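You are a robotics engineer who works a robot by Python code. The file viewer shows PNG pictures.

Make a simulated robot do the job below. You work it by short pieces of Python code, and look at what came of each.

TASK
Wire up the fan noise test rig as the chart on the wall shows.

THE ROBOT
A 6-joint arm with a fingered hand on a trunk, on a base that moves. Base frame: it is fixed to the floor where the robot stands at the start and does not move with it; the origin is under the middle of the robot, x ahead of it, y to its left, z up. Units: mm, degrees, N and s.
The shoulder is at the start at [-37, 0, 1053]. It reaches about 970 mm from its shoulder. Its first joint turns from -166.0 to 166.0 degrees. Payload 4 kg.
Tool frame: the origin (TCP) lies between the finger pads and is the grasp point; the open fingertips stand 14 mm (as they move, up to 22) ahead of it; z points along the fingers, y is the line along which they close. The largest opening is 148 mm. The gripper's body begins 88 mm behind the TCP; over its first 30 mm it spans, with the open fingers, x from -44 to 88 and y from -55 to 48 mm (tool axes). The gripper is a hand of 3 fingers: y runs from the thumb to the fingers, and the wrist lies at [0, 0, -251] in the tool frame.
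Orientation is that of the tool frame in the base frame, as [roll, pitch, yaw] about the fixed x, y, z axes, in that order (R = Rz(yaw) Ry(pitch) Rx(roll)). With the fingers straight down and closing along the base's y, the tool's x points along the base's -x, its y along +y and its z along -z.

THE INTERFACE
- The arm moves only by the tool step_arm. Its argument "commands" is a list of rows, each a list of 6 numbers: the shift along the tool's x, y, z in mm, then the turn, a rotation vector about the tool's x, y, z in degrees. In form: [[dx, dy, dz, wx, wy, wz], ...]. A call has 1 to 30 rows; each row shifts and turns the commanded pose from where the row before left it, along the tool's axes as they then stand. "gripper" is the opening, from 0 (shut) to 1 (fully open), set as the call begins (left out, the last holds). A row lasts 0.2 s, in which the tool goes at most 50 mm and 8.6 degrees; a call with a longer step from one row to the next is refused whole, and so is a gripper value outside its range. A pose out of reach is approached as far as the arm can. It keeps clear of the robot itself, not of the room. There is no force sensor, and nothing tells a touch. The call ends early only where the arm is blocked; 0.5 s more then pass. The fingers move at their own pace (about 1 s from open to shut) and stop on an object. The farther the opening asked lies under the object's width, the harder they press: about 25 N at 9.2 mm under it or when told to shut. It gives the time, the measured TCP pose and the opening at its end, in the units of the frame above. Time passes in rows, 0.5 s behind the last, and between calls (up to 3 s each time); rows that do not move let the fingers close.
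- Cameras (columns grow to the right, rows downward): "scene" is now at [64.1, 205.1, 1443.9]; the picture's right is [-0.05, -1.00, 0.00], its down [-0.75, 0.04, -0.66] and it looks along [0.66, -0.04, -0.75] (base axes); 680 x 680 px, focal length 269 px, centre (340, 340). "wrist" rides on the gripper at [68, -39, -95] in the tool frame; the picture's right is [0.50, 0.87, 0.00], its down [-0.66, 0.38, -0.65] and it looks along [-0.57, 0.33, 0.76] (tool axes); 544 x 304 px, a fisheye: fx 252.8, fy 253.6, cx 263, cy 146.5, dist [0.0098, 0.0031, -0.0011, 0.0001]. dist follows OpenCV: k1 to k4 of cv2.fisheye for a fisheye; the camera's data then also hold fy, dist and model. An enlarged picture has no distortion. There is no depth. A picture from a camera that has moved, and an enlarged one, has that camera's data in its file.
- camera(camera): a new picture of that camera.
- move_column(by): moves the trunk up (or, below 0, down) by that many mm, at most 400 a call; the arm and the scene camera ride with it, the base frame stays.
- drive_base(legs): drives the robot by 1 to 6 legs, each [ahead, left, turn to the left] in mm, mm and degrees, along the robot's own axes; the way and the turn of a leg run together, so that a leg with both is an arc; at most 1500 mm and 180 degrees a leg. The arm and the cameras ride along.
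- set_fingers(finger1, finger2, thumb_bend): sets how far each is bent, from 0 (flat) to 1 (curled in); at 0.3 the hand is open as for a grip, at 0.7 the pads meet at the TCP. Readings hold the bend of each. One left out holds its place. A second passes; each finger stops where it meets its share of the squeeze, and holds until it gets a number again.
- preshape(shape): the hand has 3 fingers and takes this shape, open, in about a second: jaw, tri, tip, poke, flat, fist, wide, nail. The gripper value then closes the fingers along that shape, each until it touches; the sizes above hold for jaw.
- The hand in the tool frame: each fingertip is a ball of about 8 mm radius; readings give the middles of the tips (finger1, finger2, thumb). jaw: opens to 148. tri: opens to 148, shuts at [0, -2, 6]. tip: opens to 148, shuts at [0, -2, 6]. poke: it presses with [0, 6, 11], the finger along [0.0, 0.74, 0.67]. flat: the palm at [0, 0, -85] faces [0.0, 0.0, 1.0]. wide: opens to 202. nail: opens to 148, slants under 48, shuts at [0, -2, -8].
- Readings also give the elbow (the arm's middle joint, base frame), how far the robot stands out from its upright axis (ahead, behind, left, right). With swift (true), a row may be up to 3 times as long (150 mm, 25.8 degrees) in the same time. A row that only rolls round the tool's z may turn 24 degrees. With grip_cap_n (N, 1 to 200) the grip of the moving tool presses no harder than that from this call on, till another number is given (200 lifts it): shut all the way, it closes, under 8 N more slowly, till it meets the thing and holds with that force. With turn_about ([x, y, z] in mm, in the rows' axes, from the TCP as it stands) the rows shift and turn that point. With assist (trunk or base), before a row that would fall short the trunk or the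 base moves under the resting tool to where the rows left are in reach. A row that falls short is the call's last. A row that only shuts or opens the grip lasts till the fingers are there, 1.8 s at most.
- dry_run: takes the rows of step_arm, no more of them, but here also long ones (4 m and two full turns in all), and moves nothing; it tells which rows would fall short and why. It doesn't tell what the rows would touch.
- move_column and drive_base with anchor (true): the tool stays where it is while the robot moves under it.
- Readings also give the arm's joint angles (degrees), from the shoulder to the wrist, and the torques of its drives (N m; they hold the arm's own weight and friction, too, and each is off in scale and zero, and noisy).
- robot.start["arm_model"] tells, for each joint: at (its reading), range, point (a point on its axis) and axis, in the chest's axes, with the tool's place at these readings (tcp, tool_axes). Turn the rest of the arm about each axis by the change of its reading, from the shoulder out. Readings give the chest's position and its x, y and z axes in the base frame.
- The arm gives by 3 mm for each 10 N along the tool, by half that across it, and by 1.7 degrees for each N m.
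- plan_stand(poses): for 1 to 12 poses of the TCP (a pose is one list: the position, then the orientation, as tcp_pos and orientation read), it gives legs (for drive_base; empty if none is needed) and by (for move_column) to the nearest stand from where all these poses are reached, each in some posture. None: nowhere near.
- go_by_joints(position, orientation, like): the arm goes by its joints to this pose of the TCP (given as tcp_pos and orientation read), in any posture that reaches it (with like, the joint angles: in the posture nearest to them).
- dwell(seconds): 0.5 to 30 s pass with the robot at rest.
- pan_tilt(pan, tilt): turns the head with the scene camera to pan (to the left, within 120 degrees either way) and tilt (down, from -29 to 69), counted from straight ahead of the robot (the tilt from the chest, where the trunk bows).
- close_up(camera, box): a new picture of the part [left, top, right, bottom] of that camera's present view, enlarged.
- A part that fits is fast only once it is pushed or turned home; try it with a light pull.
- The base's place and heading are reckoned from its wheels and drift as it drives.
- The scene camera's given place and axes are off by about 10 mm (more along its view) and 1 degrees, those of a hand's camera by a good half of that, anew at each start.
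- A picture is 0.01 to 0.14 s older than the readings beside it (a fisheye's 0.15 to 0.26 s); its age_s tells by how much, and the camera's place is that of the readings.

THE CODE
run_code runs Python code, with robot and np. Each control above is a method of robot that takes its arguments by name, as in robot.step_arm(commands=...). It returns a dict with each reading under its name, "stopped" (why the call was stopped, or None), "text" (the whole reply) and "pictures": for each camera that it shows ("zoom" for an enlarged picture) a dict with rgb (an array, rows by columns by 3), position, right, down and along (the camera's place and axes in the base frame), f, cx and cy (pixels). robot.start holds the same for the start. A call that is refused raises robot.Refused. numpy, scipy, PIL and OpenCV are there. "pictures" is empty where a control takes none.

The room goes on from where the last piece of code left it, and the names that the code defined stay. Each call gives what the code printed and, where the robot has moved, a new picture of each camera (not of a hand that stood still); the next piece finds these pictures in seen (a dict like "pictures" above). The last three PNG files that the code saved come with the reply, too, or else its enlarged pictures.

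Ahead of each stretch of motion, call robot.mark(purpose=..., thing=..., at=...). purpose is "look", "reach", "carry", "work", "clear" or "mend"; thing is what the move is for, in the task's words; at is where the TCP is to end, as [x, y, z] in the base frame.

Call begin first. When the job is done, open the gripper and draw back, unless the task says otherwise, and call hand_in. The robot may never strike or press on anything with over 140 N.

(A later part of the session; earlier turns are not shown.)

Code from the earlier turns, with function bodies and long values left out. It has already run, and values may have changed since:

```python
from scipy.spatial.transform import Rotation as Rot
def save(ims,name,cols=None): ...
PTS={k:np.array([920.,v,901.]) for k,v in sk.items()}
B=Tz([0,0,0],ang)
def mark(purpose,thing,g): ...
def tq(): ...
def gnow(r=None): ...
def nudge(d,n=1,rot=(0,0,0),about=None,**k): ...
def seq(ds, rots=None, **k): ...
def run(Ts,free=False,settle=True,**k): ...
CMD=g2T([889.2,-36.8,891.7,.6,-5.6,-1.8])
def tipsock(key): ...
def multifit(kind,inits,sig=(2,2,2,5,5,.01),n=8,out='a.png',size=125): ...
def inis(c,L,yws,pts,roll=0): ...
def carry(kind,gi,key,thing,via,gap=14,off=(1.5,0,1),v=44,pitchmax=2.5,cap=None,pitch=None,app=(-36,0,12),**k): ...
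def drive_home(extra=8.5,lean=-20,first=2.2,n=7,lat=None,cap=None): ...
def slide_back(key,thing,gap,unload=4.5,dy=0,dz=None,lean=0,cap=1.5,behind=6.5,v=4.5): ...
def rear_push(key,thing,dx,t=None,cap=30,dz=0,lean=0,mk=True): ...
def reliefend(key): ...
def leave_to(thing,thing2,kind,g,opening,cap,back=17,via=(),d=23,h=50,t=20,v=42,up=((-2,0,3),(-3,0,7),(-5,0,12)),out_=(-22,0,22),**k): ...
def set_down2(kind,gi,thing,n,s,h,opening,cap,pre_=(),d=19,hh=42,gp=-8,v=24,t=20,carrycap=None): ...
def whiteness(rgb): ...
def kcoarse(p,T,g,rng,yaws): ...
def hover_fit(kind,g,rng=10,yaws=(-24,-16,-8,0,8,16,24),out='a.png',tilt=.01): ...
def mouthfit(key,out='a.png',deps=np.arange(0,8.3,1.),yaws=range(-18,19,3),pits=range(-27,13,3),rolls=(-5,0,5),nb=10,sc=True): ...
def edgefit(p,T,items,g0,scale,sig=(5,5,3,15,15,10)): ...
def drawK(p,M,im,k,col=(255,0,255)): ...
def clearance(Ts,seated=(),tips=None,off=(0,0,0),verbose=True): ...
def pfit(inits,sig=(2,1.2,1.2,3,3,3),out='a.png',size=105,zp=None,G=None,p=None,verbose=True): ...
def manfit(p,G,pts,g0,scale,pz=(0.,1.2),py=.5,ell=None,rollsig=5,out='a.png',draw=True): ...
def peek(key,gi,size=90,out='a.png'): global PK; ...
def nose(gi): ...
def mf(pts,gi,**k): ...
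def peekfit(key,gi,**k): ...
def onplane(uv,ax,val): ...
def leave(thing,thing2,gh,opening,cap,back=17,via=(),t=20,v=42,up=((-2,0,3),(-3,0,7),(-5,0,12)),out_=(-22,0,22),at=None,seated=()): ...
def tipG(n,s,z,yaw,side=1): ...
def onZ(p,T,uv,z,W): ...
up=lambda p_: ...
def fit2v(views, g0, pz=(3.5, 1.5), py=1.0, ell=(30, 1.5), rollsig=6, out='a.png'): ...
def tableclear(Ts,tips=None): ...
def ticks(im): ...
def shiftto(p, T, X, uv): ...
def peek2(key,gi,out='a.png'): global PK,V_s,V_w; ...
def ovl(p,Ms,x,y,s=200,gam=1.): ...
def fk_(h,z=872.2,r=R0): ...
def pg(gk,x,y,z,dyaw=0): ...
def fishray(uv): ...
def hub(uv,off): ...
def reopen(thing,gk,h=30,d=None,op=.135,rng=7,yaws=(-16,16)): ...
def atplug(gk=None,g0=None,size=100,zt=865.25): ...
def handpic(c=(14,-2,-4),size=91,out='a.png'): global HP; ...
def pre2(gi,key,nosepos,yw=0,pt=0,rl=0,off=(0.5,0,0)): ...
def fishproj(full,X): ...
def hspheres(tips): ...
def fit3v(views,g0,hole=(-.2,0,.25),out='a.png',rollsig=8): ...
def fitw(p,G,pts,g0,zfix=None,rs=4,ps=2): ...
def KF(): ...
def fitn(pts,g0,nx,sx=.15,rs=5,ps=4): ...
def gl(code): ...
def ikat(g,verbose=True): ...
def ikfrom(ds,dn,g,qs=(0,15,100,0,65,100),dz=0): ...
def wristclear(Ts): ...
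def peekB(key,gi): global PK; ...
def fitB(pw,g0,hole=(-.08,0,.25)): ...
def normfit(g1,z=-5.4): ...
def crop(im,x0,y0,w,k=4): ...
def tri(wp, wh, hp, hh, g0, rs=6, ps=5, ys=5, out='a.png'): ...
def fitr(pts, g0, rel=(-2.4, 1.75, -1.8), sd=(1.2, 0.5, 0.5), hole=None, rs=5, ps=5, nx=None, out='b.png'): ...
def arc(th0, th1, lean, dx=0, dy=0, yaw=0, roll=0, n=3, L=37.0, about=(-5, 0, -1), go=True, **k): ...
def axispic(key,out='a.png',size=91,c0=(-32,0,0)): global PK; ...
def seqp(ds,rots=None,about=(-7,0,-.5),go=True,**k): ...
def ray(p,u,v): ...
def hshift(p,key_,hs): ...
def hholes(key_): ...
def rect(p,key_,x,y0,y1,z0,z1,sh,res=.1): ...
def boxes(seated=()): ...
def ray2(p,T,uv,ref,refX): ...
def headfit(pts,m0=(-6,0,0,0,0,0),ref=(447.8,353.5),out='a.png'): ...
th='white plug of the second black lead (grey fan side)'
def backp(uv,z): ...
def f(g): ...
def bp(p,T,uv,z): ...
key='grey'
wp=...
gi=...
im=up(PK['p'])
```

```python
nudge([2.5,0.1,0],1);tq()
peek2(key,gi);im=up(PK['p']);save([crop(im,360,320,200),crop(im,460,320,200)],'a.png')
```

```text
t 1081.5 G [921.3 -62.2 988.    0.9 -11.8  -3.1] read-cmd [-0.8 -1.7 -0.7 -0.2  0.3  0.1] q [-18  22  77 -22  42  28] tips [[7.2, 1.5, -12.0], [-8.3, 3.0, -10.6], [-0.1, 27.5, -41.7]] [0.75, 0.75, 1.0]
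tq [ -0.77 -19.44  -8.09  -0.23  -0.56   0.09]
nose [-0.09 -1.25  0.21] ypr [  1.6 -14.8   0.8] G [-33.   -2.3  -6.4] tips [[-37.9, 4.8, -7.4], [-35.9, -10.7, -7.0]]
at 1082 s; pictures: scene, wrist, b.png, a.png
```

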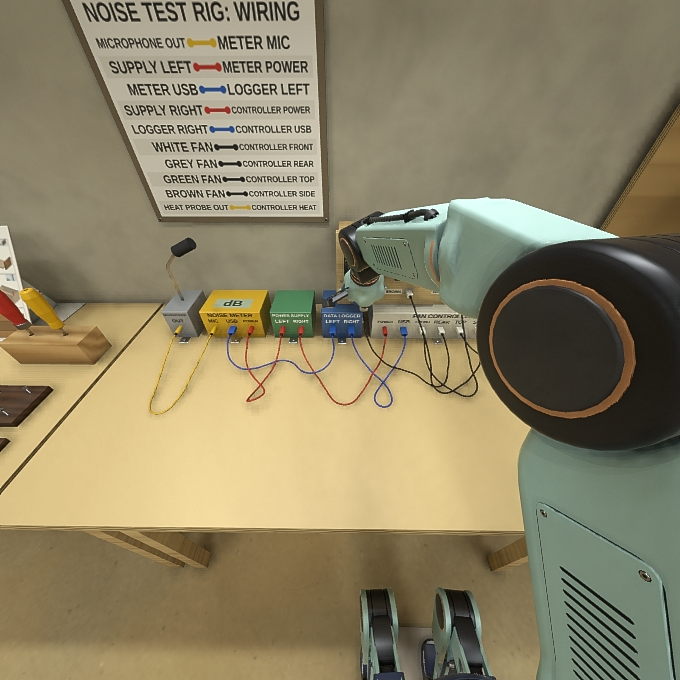

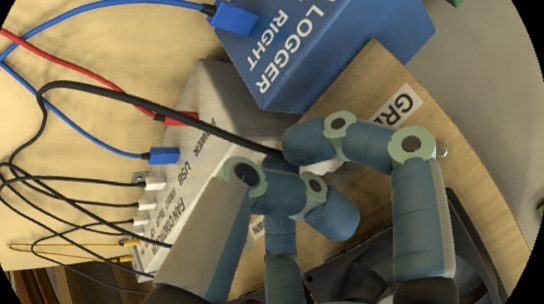

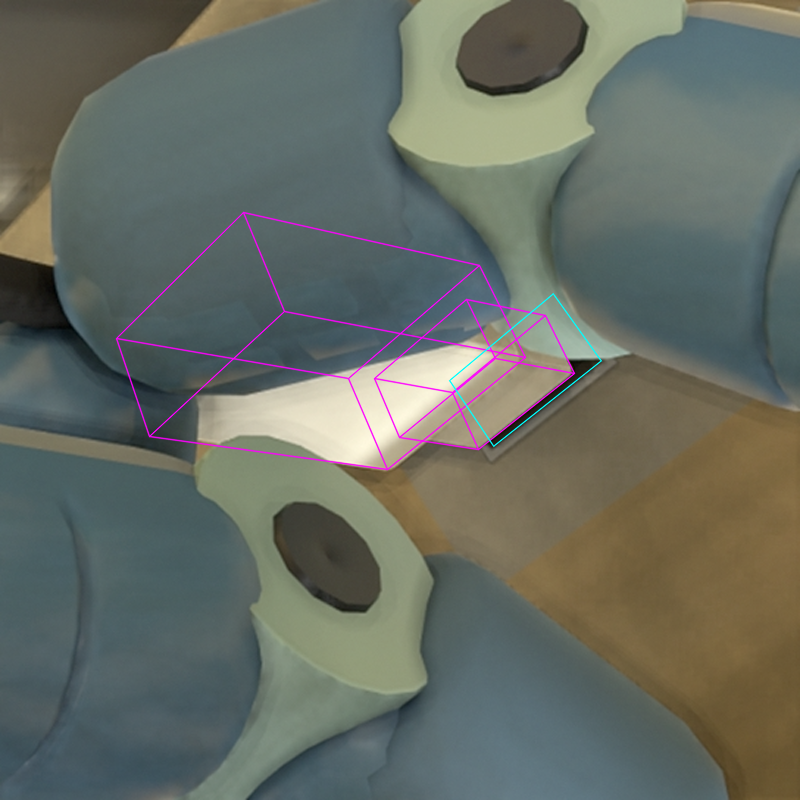

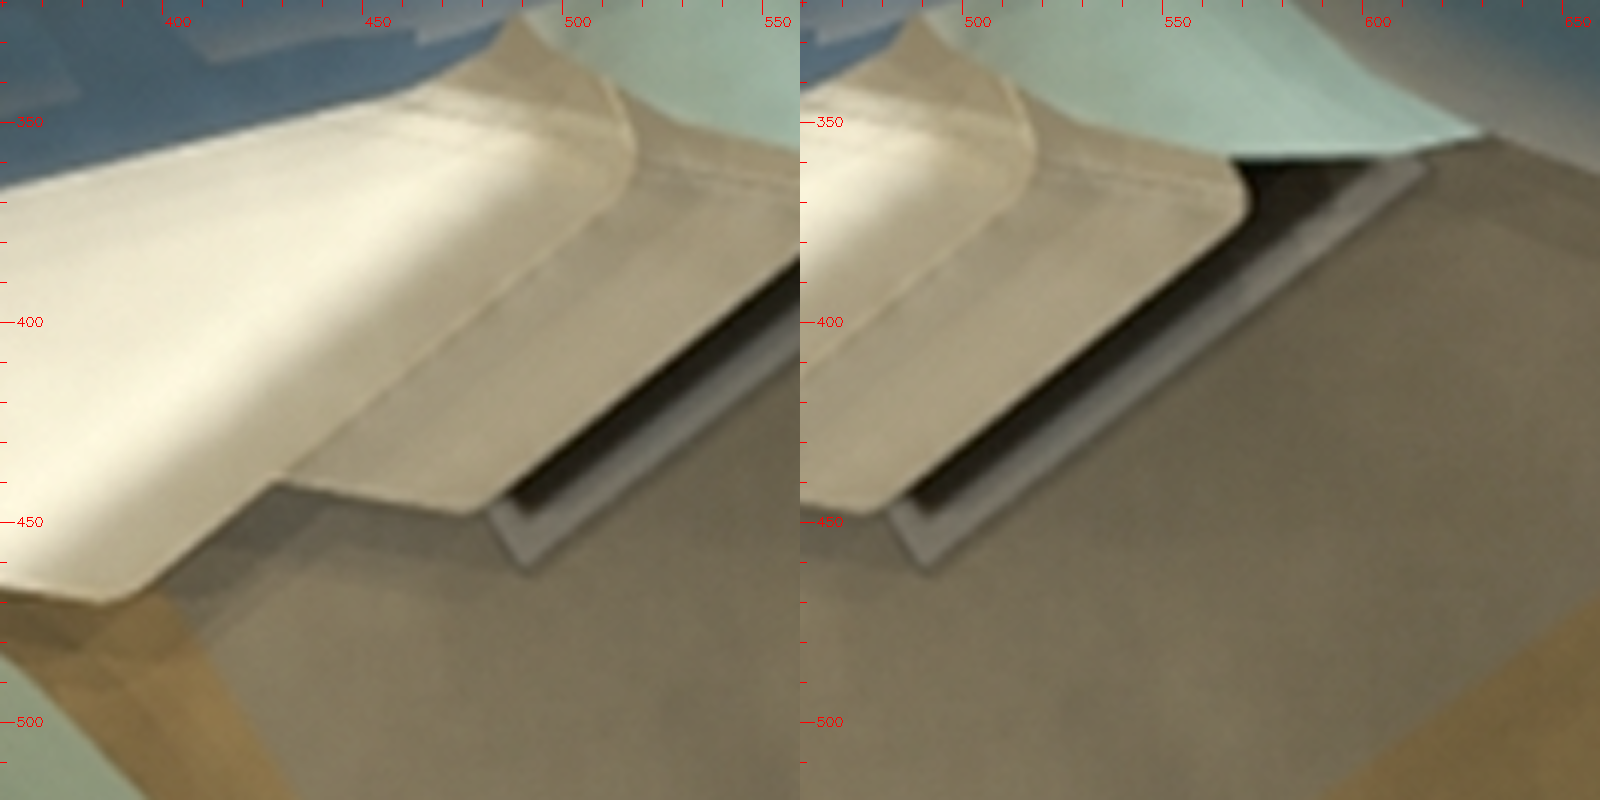

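```python
nudge([0,1.0,-0.1],1);tq()
peek2(key,gi);im=up(PK['p']);save([crop(im,360,320,200),crop(im,460,320,200)],'a.png')
```

```text
t 1082.0 G [921.3 -61.2 987.9   0.9 -11.8  -3.1] read-cmd [-1.  -1.3 -1.3 -0.2  0.3  0.1] q [-18  22  77 -22  42  29] tips [[7.2, 1.5, -12.0], [-8.3, 3.0, -10.6], [0.5, 27.5, -40.3]] [0.75, 0.75, 1.0]
tq [ -1.25 -19.59  -8.24  -0.24  -0.41   0.09]
nose [-0.02 -1.28  0.11] ypr [  1.5 -14.8   0.8] G [-33.   -2.4  -6.5] tips [[-37.8, 4.8, -7.5], [-35.9, -10.7, -7.1]]
at 1082 s; pictures: scene, wrist, b.png, a.png
```

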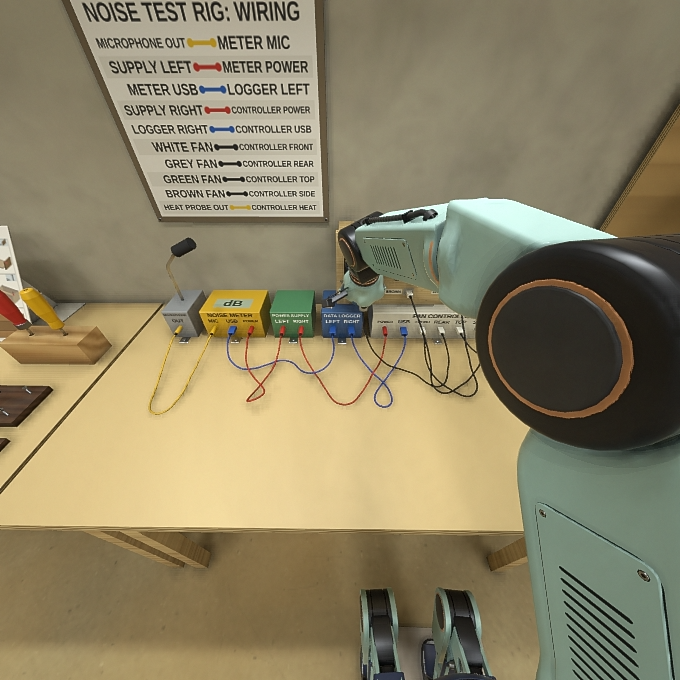

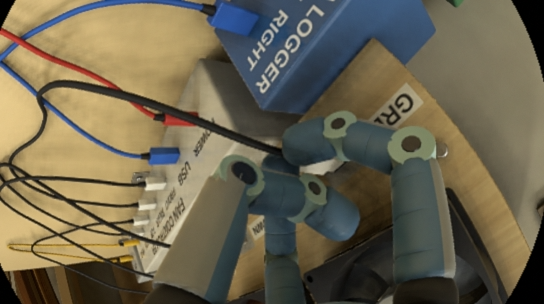

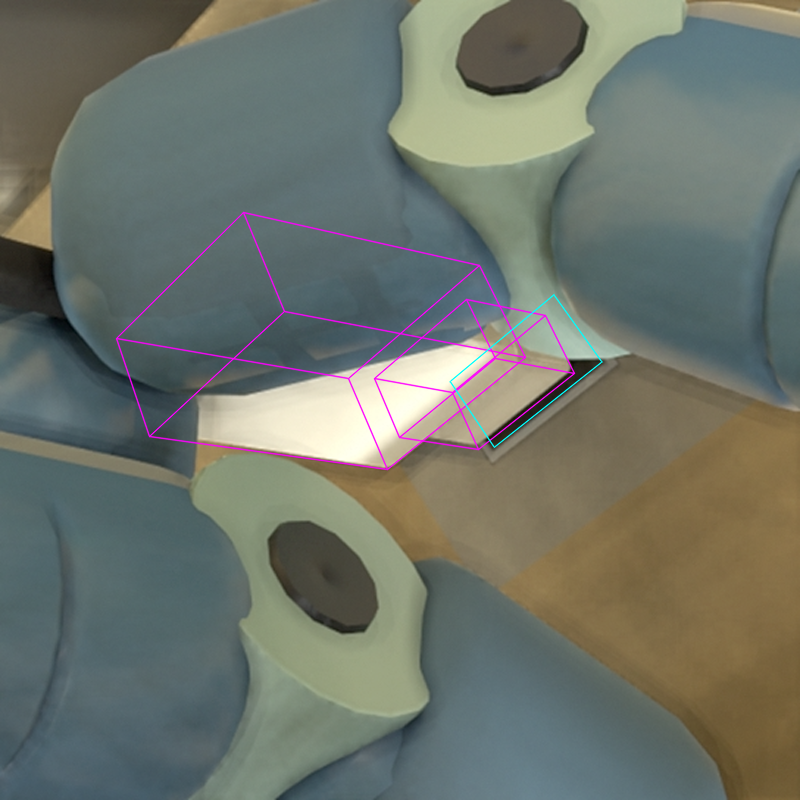

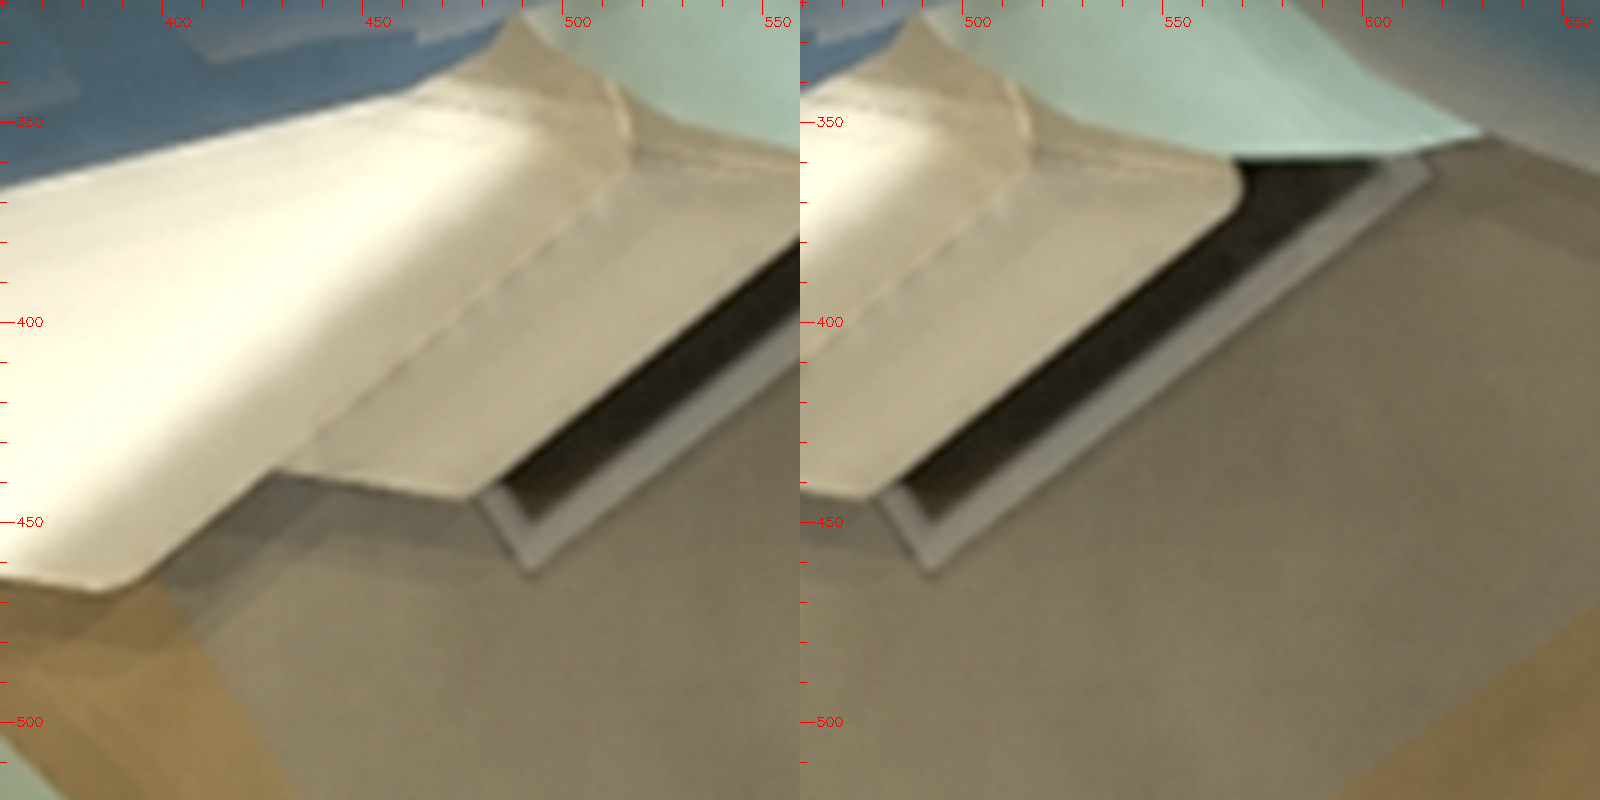

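```python
nudge([0,0.8,0.2],1);tq()
peek2(key,gi);im=up(PK['p']);save([crop(im,360,320,200),crop(im,460,320,200)],'a.png')
```

```text
t 1082.5 G [921.3 -60.4 988.1   0.9 -11.8  -3.1] read-cmd [-2.3 -1.1 -2.1 -0.2  0.2  0.1] q [-18  22  76 -22  43  29] tips [[7.2, 1.5, -12.0], [-8.3, 3.0, -10.6], [0.3, 28.1, -41.8]] [0.75, 0.75, 1.0]
tq [ -1.31 -19.55  -8.32  -0.23  -0.45   0.1 ]
nose [-0.01 -0.24  0.02] ypr [  1.5 -14.8   0.8] G [-33.   -1.3  -6.5] tips [[-37.8, 5.8, -7.6], [-35.9, -9.7, -7.1]]
at 1083 s; pictures: scene, wrist, b.png, a.png
```

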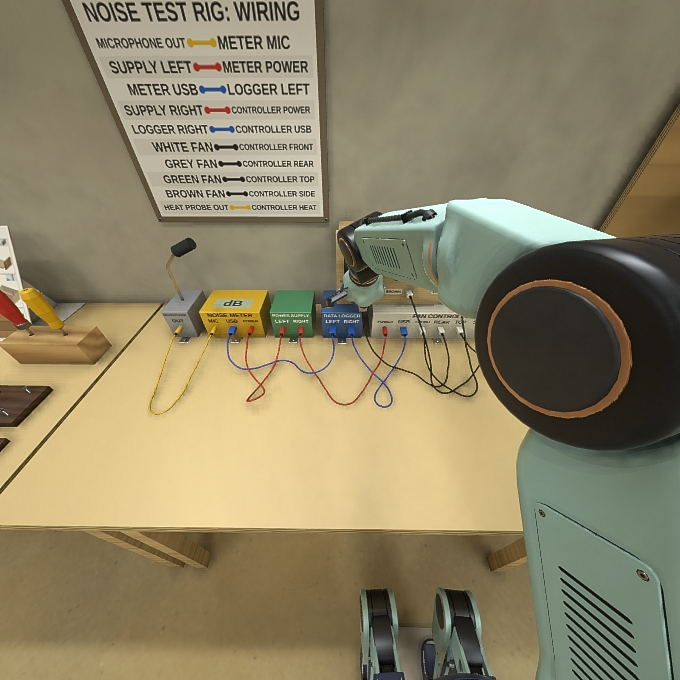

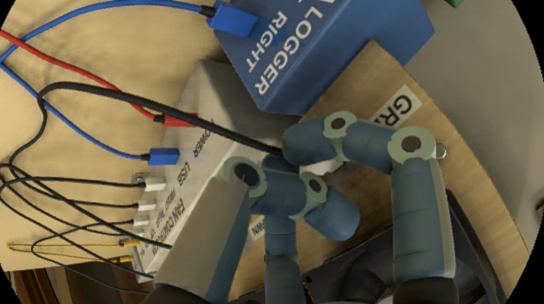

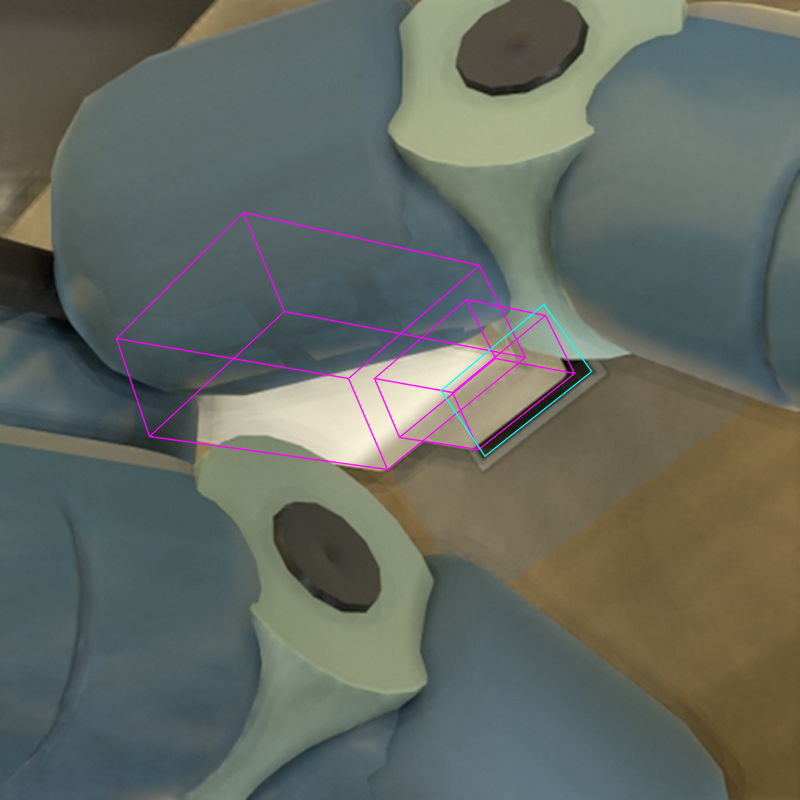

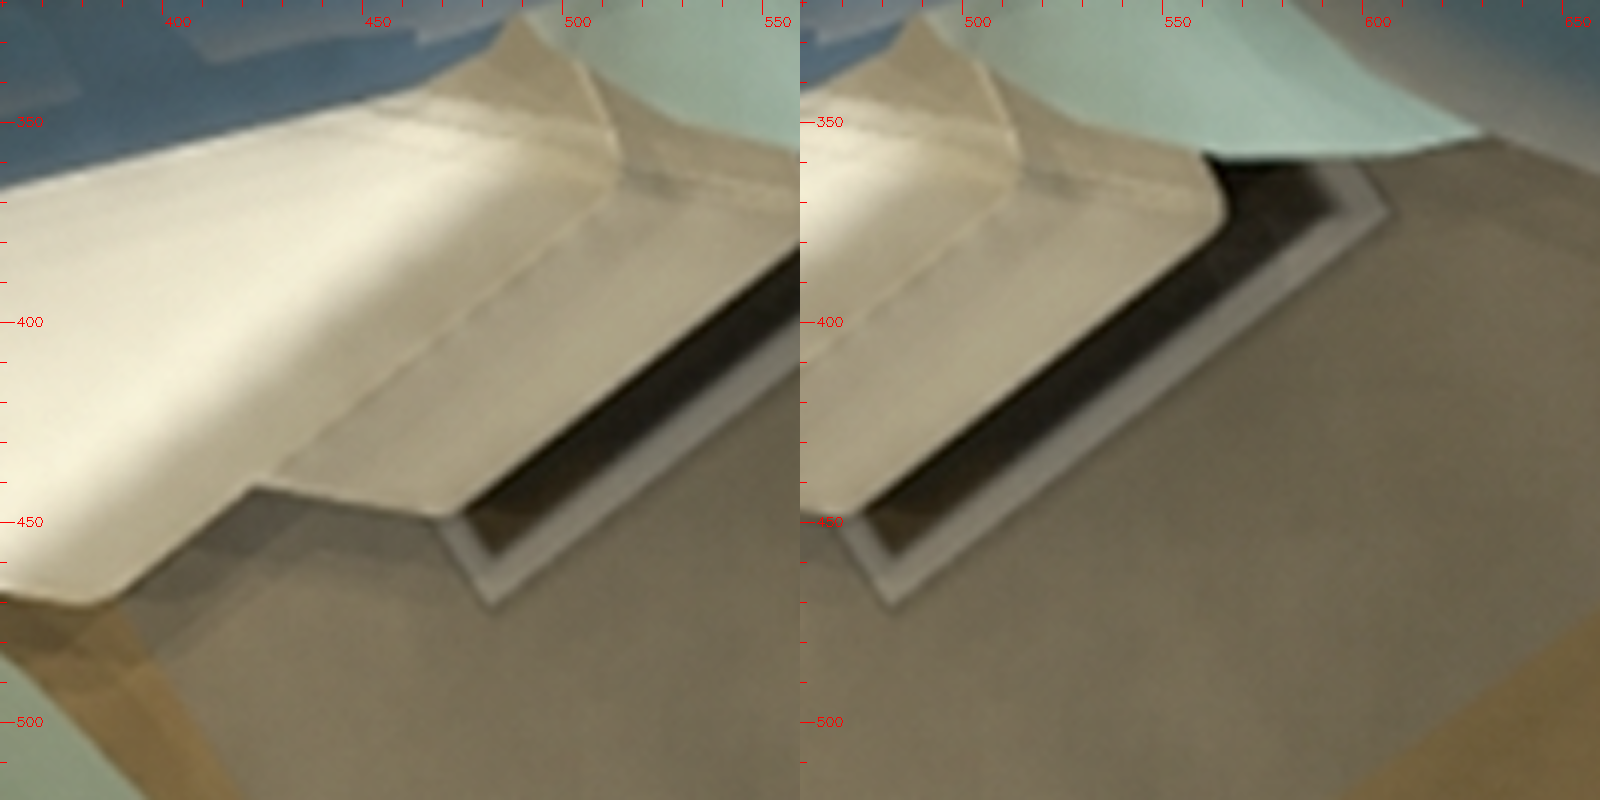

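```python
print('PR',onplane((471.5,450),0,0).round(2),'PL',onplane((568,374),0,0).round(2))
nudge([-0.2,0.9,0.1],1);tq()
peek2(key,gi);im=up(PK['p']);save([crop(im,360,320,200),crop(im,460,320,200)],'a.png')
```

```text
PR [ 0.   -5.98  1.99] PL [0.   3.79 2.05]
t 1083.0 G [921.1 -59.5 988.2   0.9 -11.8  -3.1] read-cmd [-1.1 -0.6 -0.  -0.2  0.2  0.1] q [-19  22  76 -22  43  29] tips [[7.2, 1.5, -12.0], [-8.3, 3.0, -10.6], [0.4, 26.5, -40.0]] [0.75, 0.75, 1.0]
tq [ -1.3  -19.54  -8.49  -0.23  -0.48   0.09]
nose [ 0.01  0.85 -0.01] ypr [  1.5 -14.8   0.8] G [-32.9  -0.2  -6.6] tips [[-37.8, 6.9, -7.6], [-35.8, -8.6, -7.2]]
at 1083 s; pictures: scene, wrist, b.png, a.png
```

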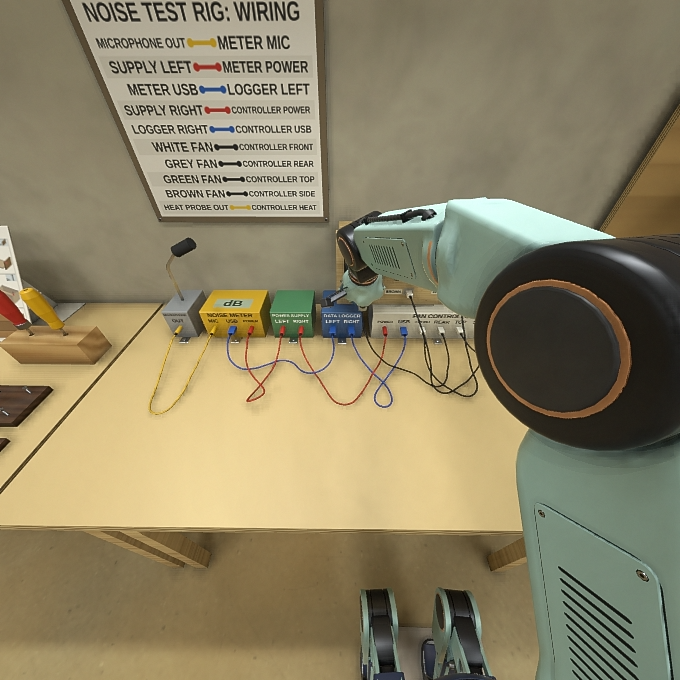

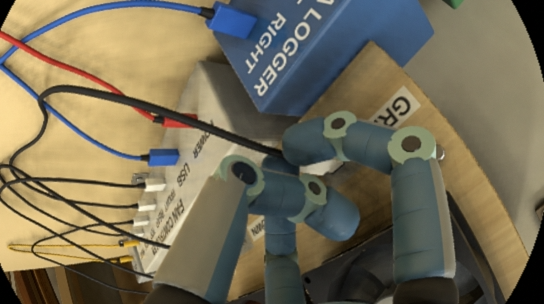

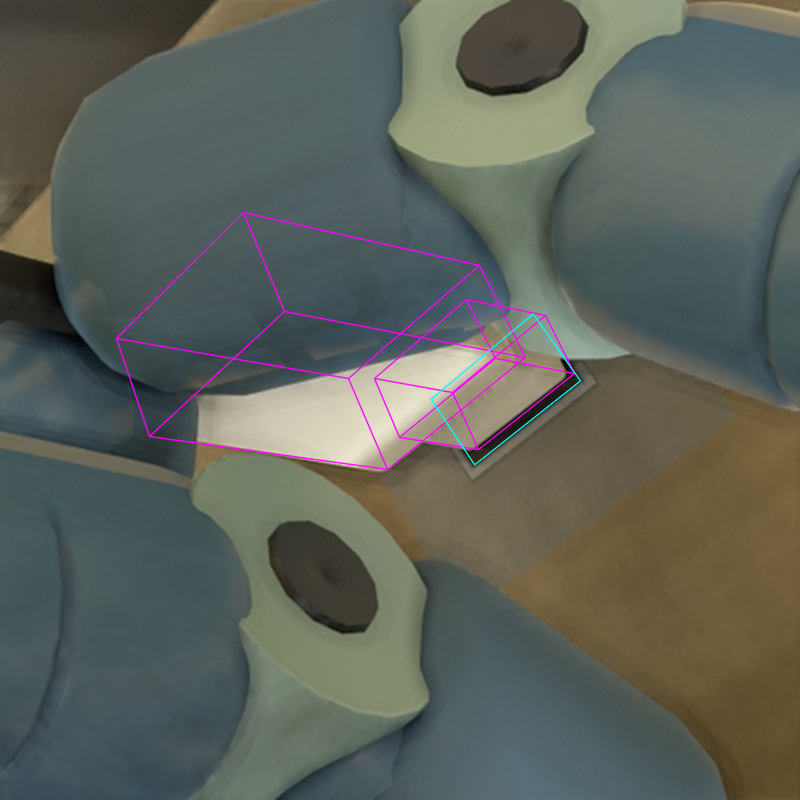

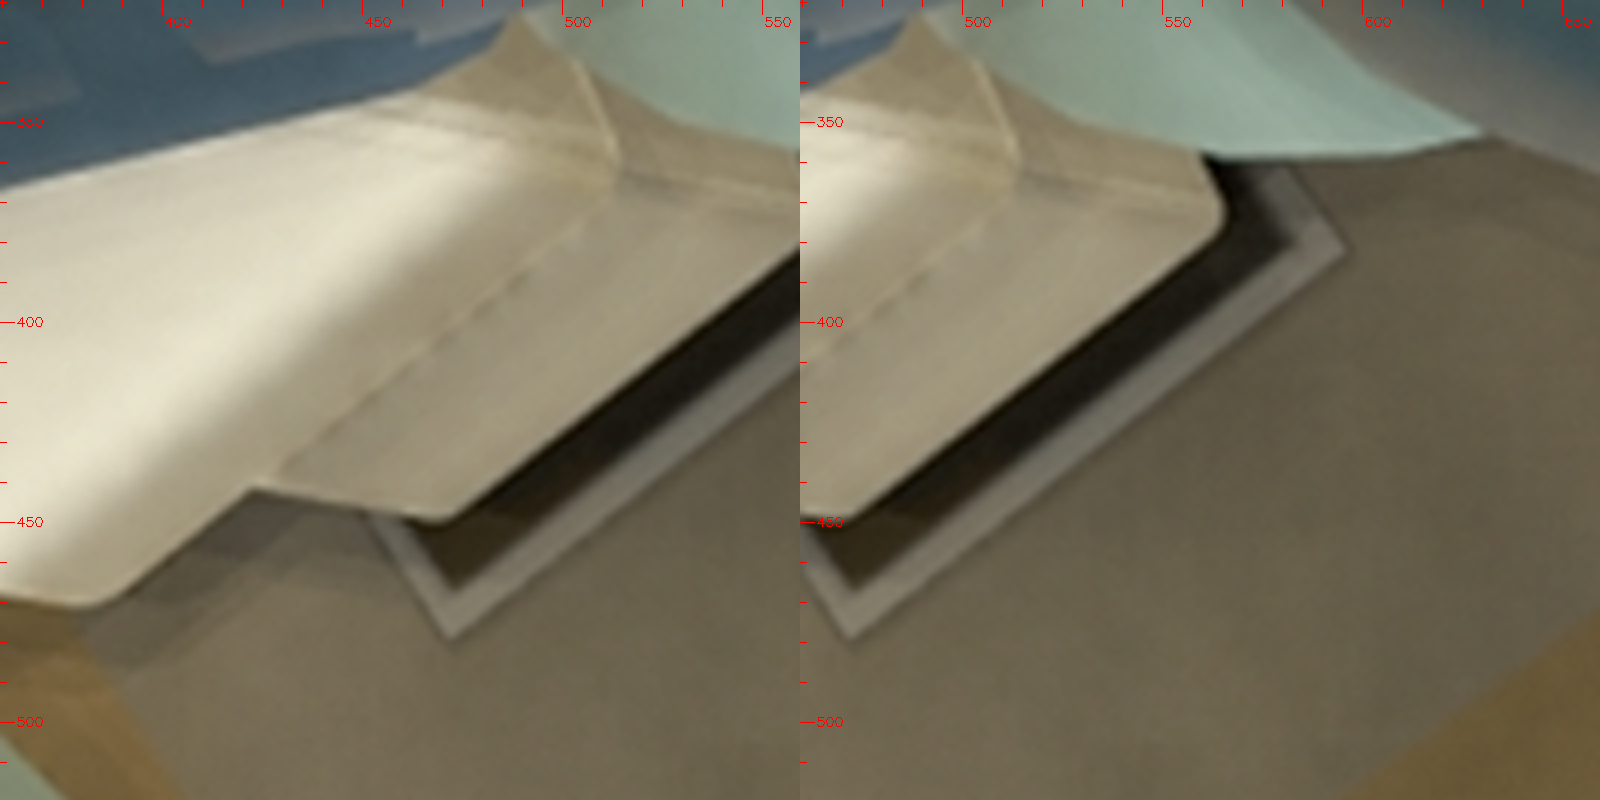

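```python
def trim(d,dz=0,n=1):
    T0=CMD.copy();Ts=[T0]
    for f in np.linspace(0,1,n+1)[1:]:
        R=np.eye(4);R[:3,:3]=Rot.from_rotvec([0,0,np.radians(dz*f)]).as_matrix();T=T0@R;T[:3,3]+=B[:3,:3]@np.array(d,float)*f;Ts.append(T)
    run(Ts);tq()
print('PR',onplane((470.5,450.5),0,0).round(2),'PL',onplane((567.5,374.5),0,0).round(2))
trim([1.3,-0.3,0.1],0.6)
peek2(key,gi);im=up(PK['p']);save([crop(im,360,320,200),crop(im,460,320,200)],'a.png')
```

```text
PR [ 0.   -4.96  1.94] PL [0.   4.84 2.03]
t 1083.5 G [922.4 -59.9 988.3   0.3 -11.8  -2.8] read-cmd [ 0.  -0.7  0.3 -0.1  0.2  0.4] q [-18  22  76 -22  43  29] tips [[7.2, 1.5, -12.0], [-8.3, 3.0, -10.6], [0.1, 27.8, -40.9]] [0.75, 0.75, 1.0]
tq [ -0.58 -19.93  -8.94  -0.23  -0.83   0.04]
nose [0.28 1.92 0.97] ypr [  1.5 -14.8   0.8] G [-32.7   0.9  -5.6] tips [[-37.5, 8.0, -6.6], [-35.6, -7.5, -6.2]]
at 1084 s; pictures: scene, wrist, b.png, a.png
```

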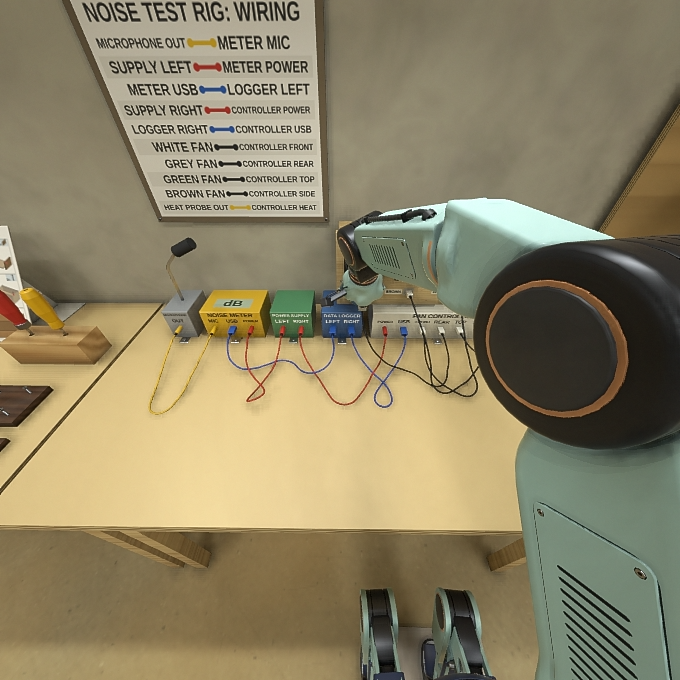

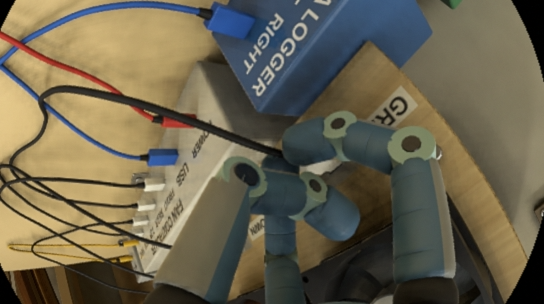

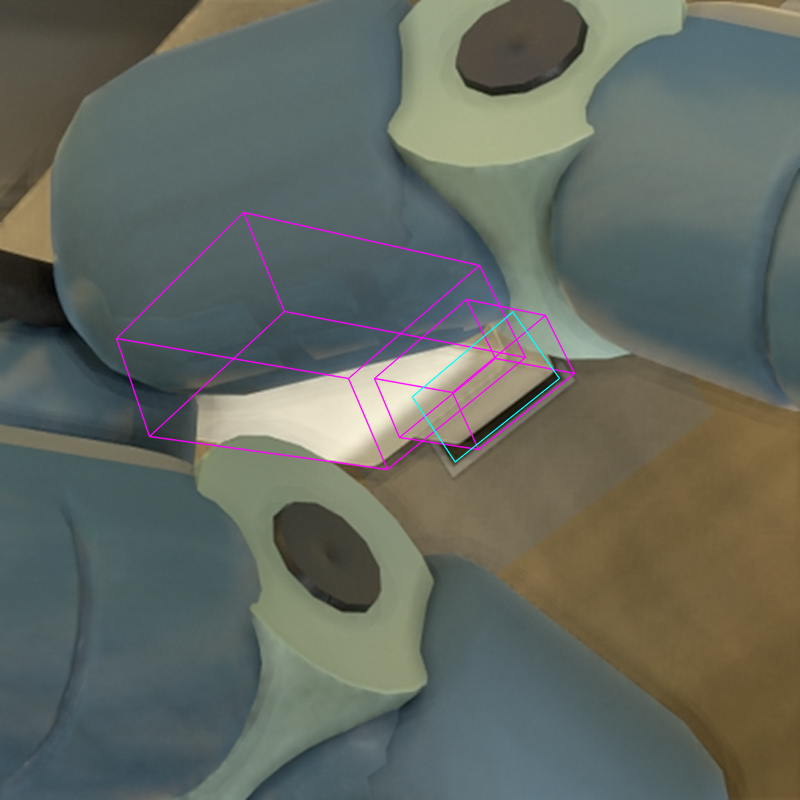

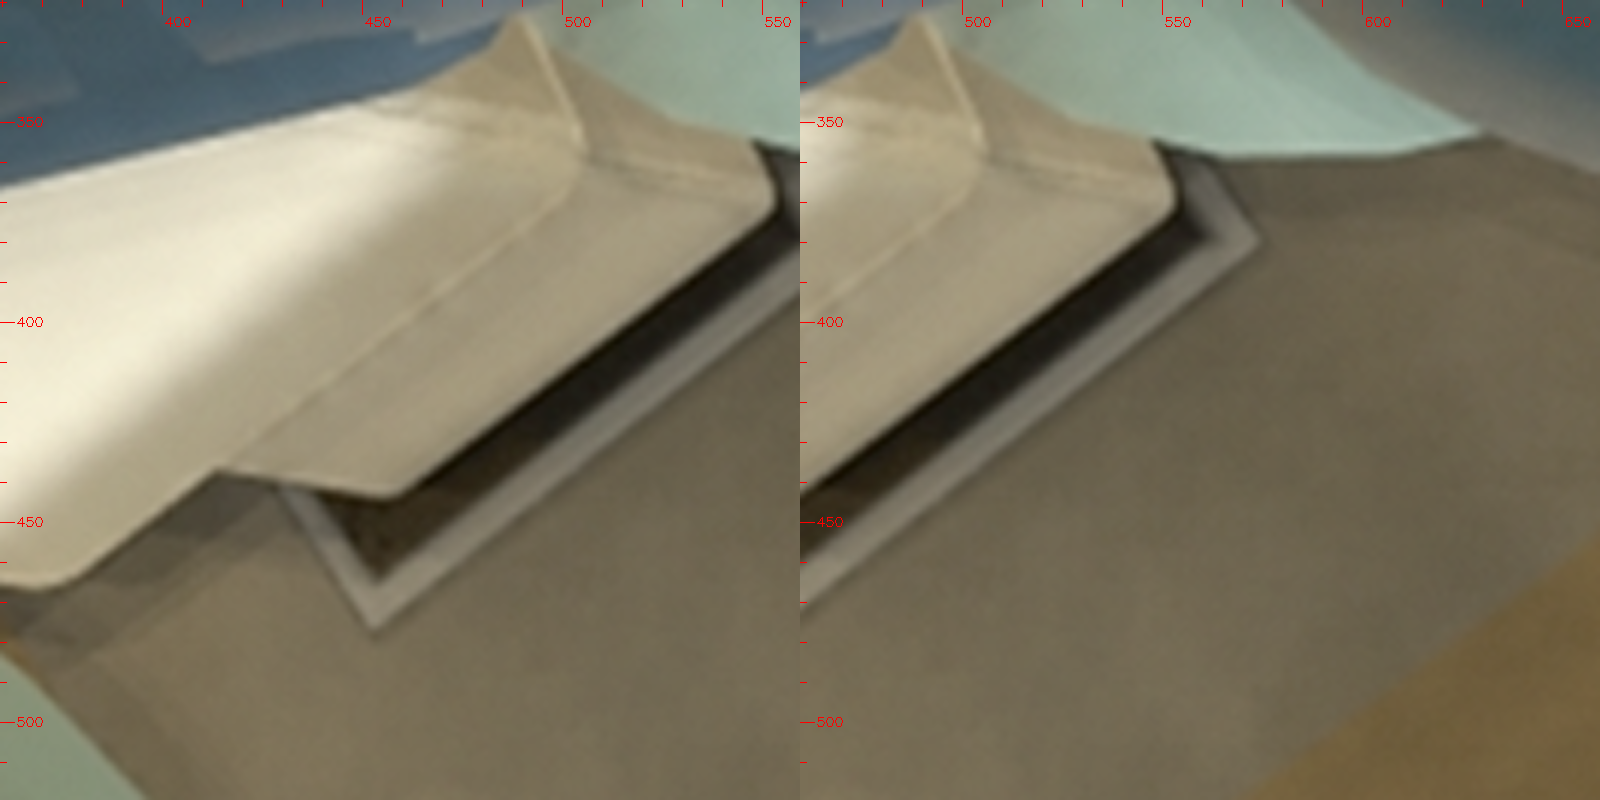

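```python
print('PR',onplane((458,444),0,0).round(2),'PL',onplane((555,370),0,0).round(2),'hole',onplane((453.5,464.5),0,0).round(2),onplane((562,378.5),0,0).round(2))
trim([-0.2,-1.9,-0.3],0)
peek2(key,gi);im=up(PK['p']);save([crop(im,360,320,200),crop(im,460,320,200)],'a.png')
```

```text
PR [ 0.   -4.31  2.05] PL [0.   5.45 2.29] hole [ 0.   -5.57  3.02] [0.   5.52 3.06]
t 1084.2 G [922.2 -61.8 988.    0.3 -11.8  -2.8] read-cmd [-0.8 -0.3 -0.  -0.1  0.2  0.4] q [-18  22  76 -22  43  29] tips [[7.2, 1.5, -12.0], [-8.3, 3.0, -10.6], [0.4, 28.2, -39.7]] [0.75, 0.75, 1.0]
tq [ -1.02 -19.64  -8.64  -0.22  -0.56   0.08]
nose [ 1.59 -0.61  1.  ] ypr [  0.9 -14.9   1.3] G [-31.4  -1.3  -5.6] tips [[-36.2, 5.9, -6.6], [-34.3, -9.7, -6.3]]
at 1084 s; pictures: scene, wrist, b.png, a.png
```

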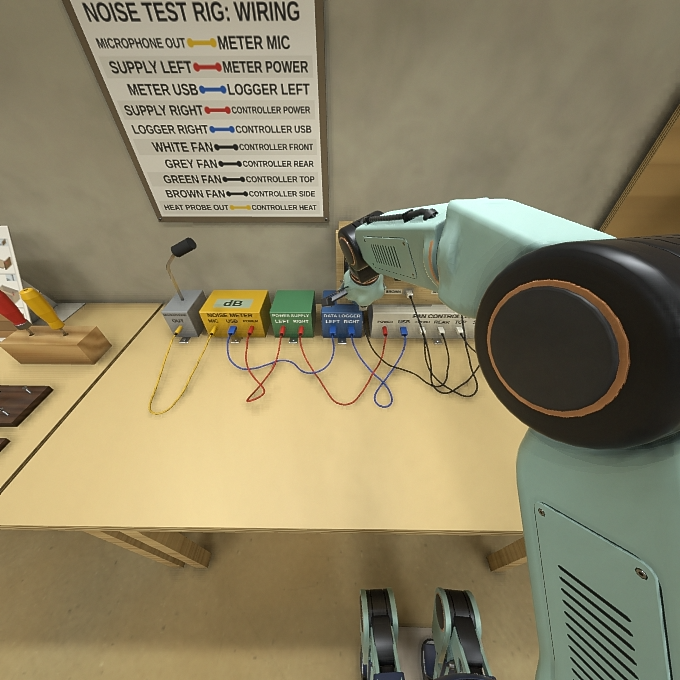

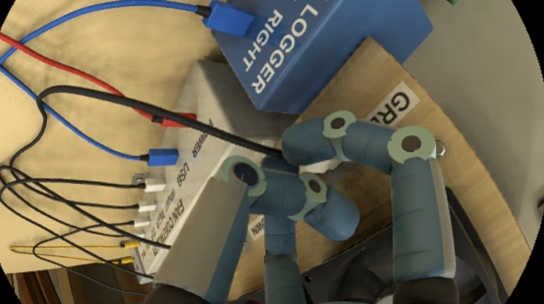

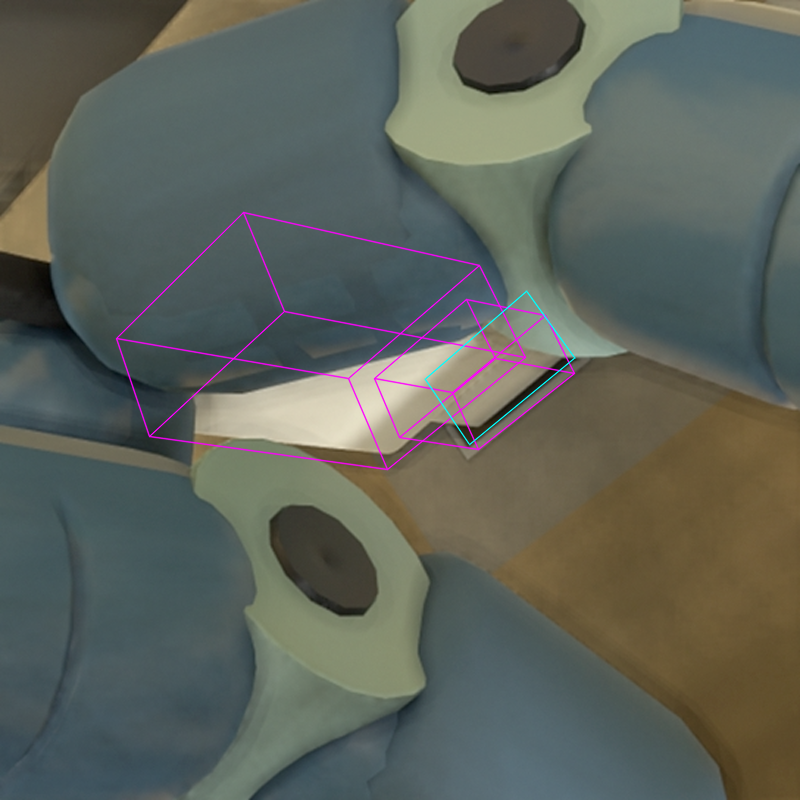

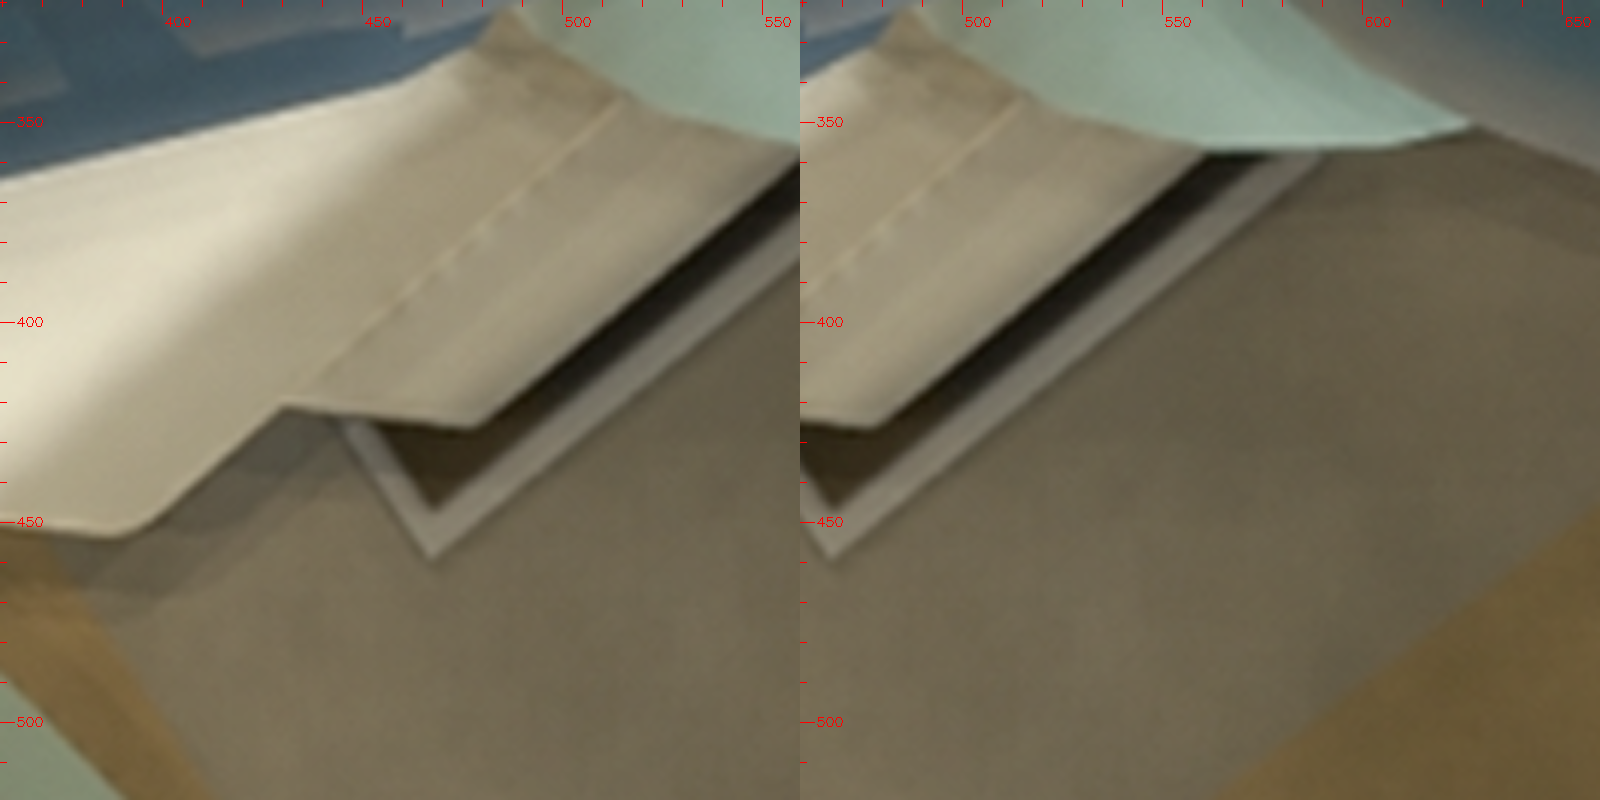

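```python
trim([-1.6,-1.3,-0.2],0)
peek2(key,gi);im=up(PK['p']);save([crop(im,360,320,200),crop(im,460,320,200)],'a.png')
```

```text
t 1084.9 G [920.6 -63.1 987.8   0.3 -11.8  -2.8] read-cmd [-0.3 -0.1 -1.8 -0.2  0.3  0.4] q [-18  22  77 -22  42  29] tips [[7.2, 1.5, -12.0], [-8.3, 3.0, -10.6], [0.3, 28.0, -40.9]] [0.75, 0.75, 1.0]
tq [ -0.93 -19.75  -8.37  -0.13  -0.39   0.03]
nose [ 0.17 -1.47 -0.1 ] ypr [  0.9 -14.9   1.3] G [-32.8  -2.2  -6.7] tips [[-37.6, 5.0, -7.7], [-35.8, -10.5, -7.4]]
at 1085 s; pictures: scene, wrist, b.png, a.png
```

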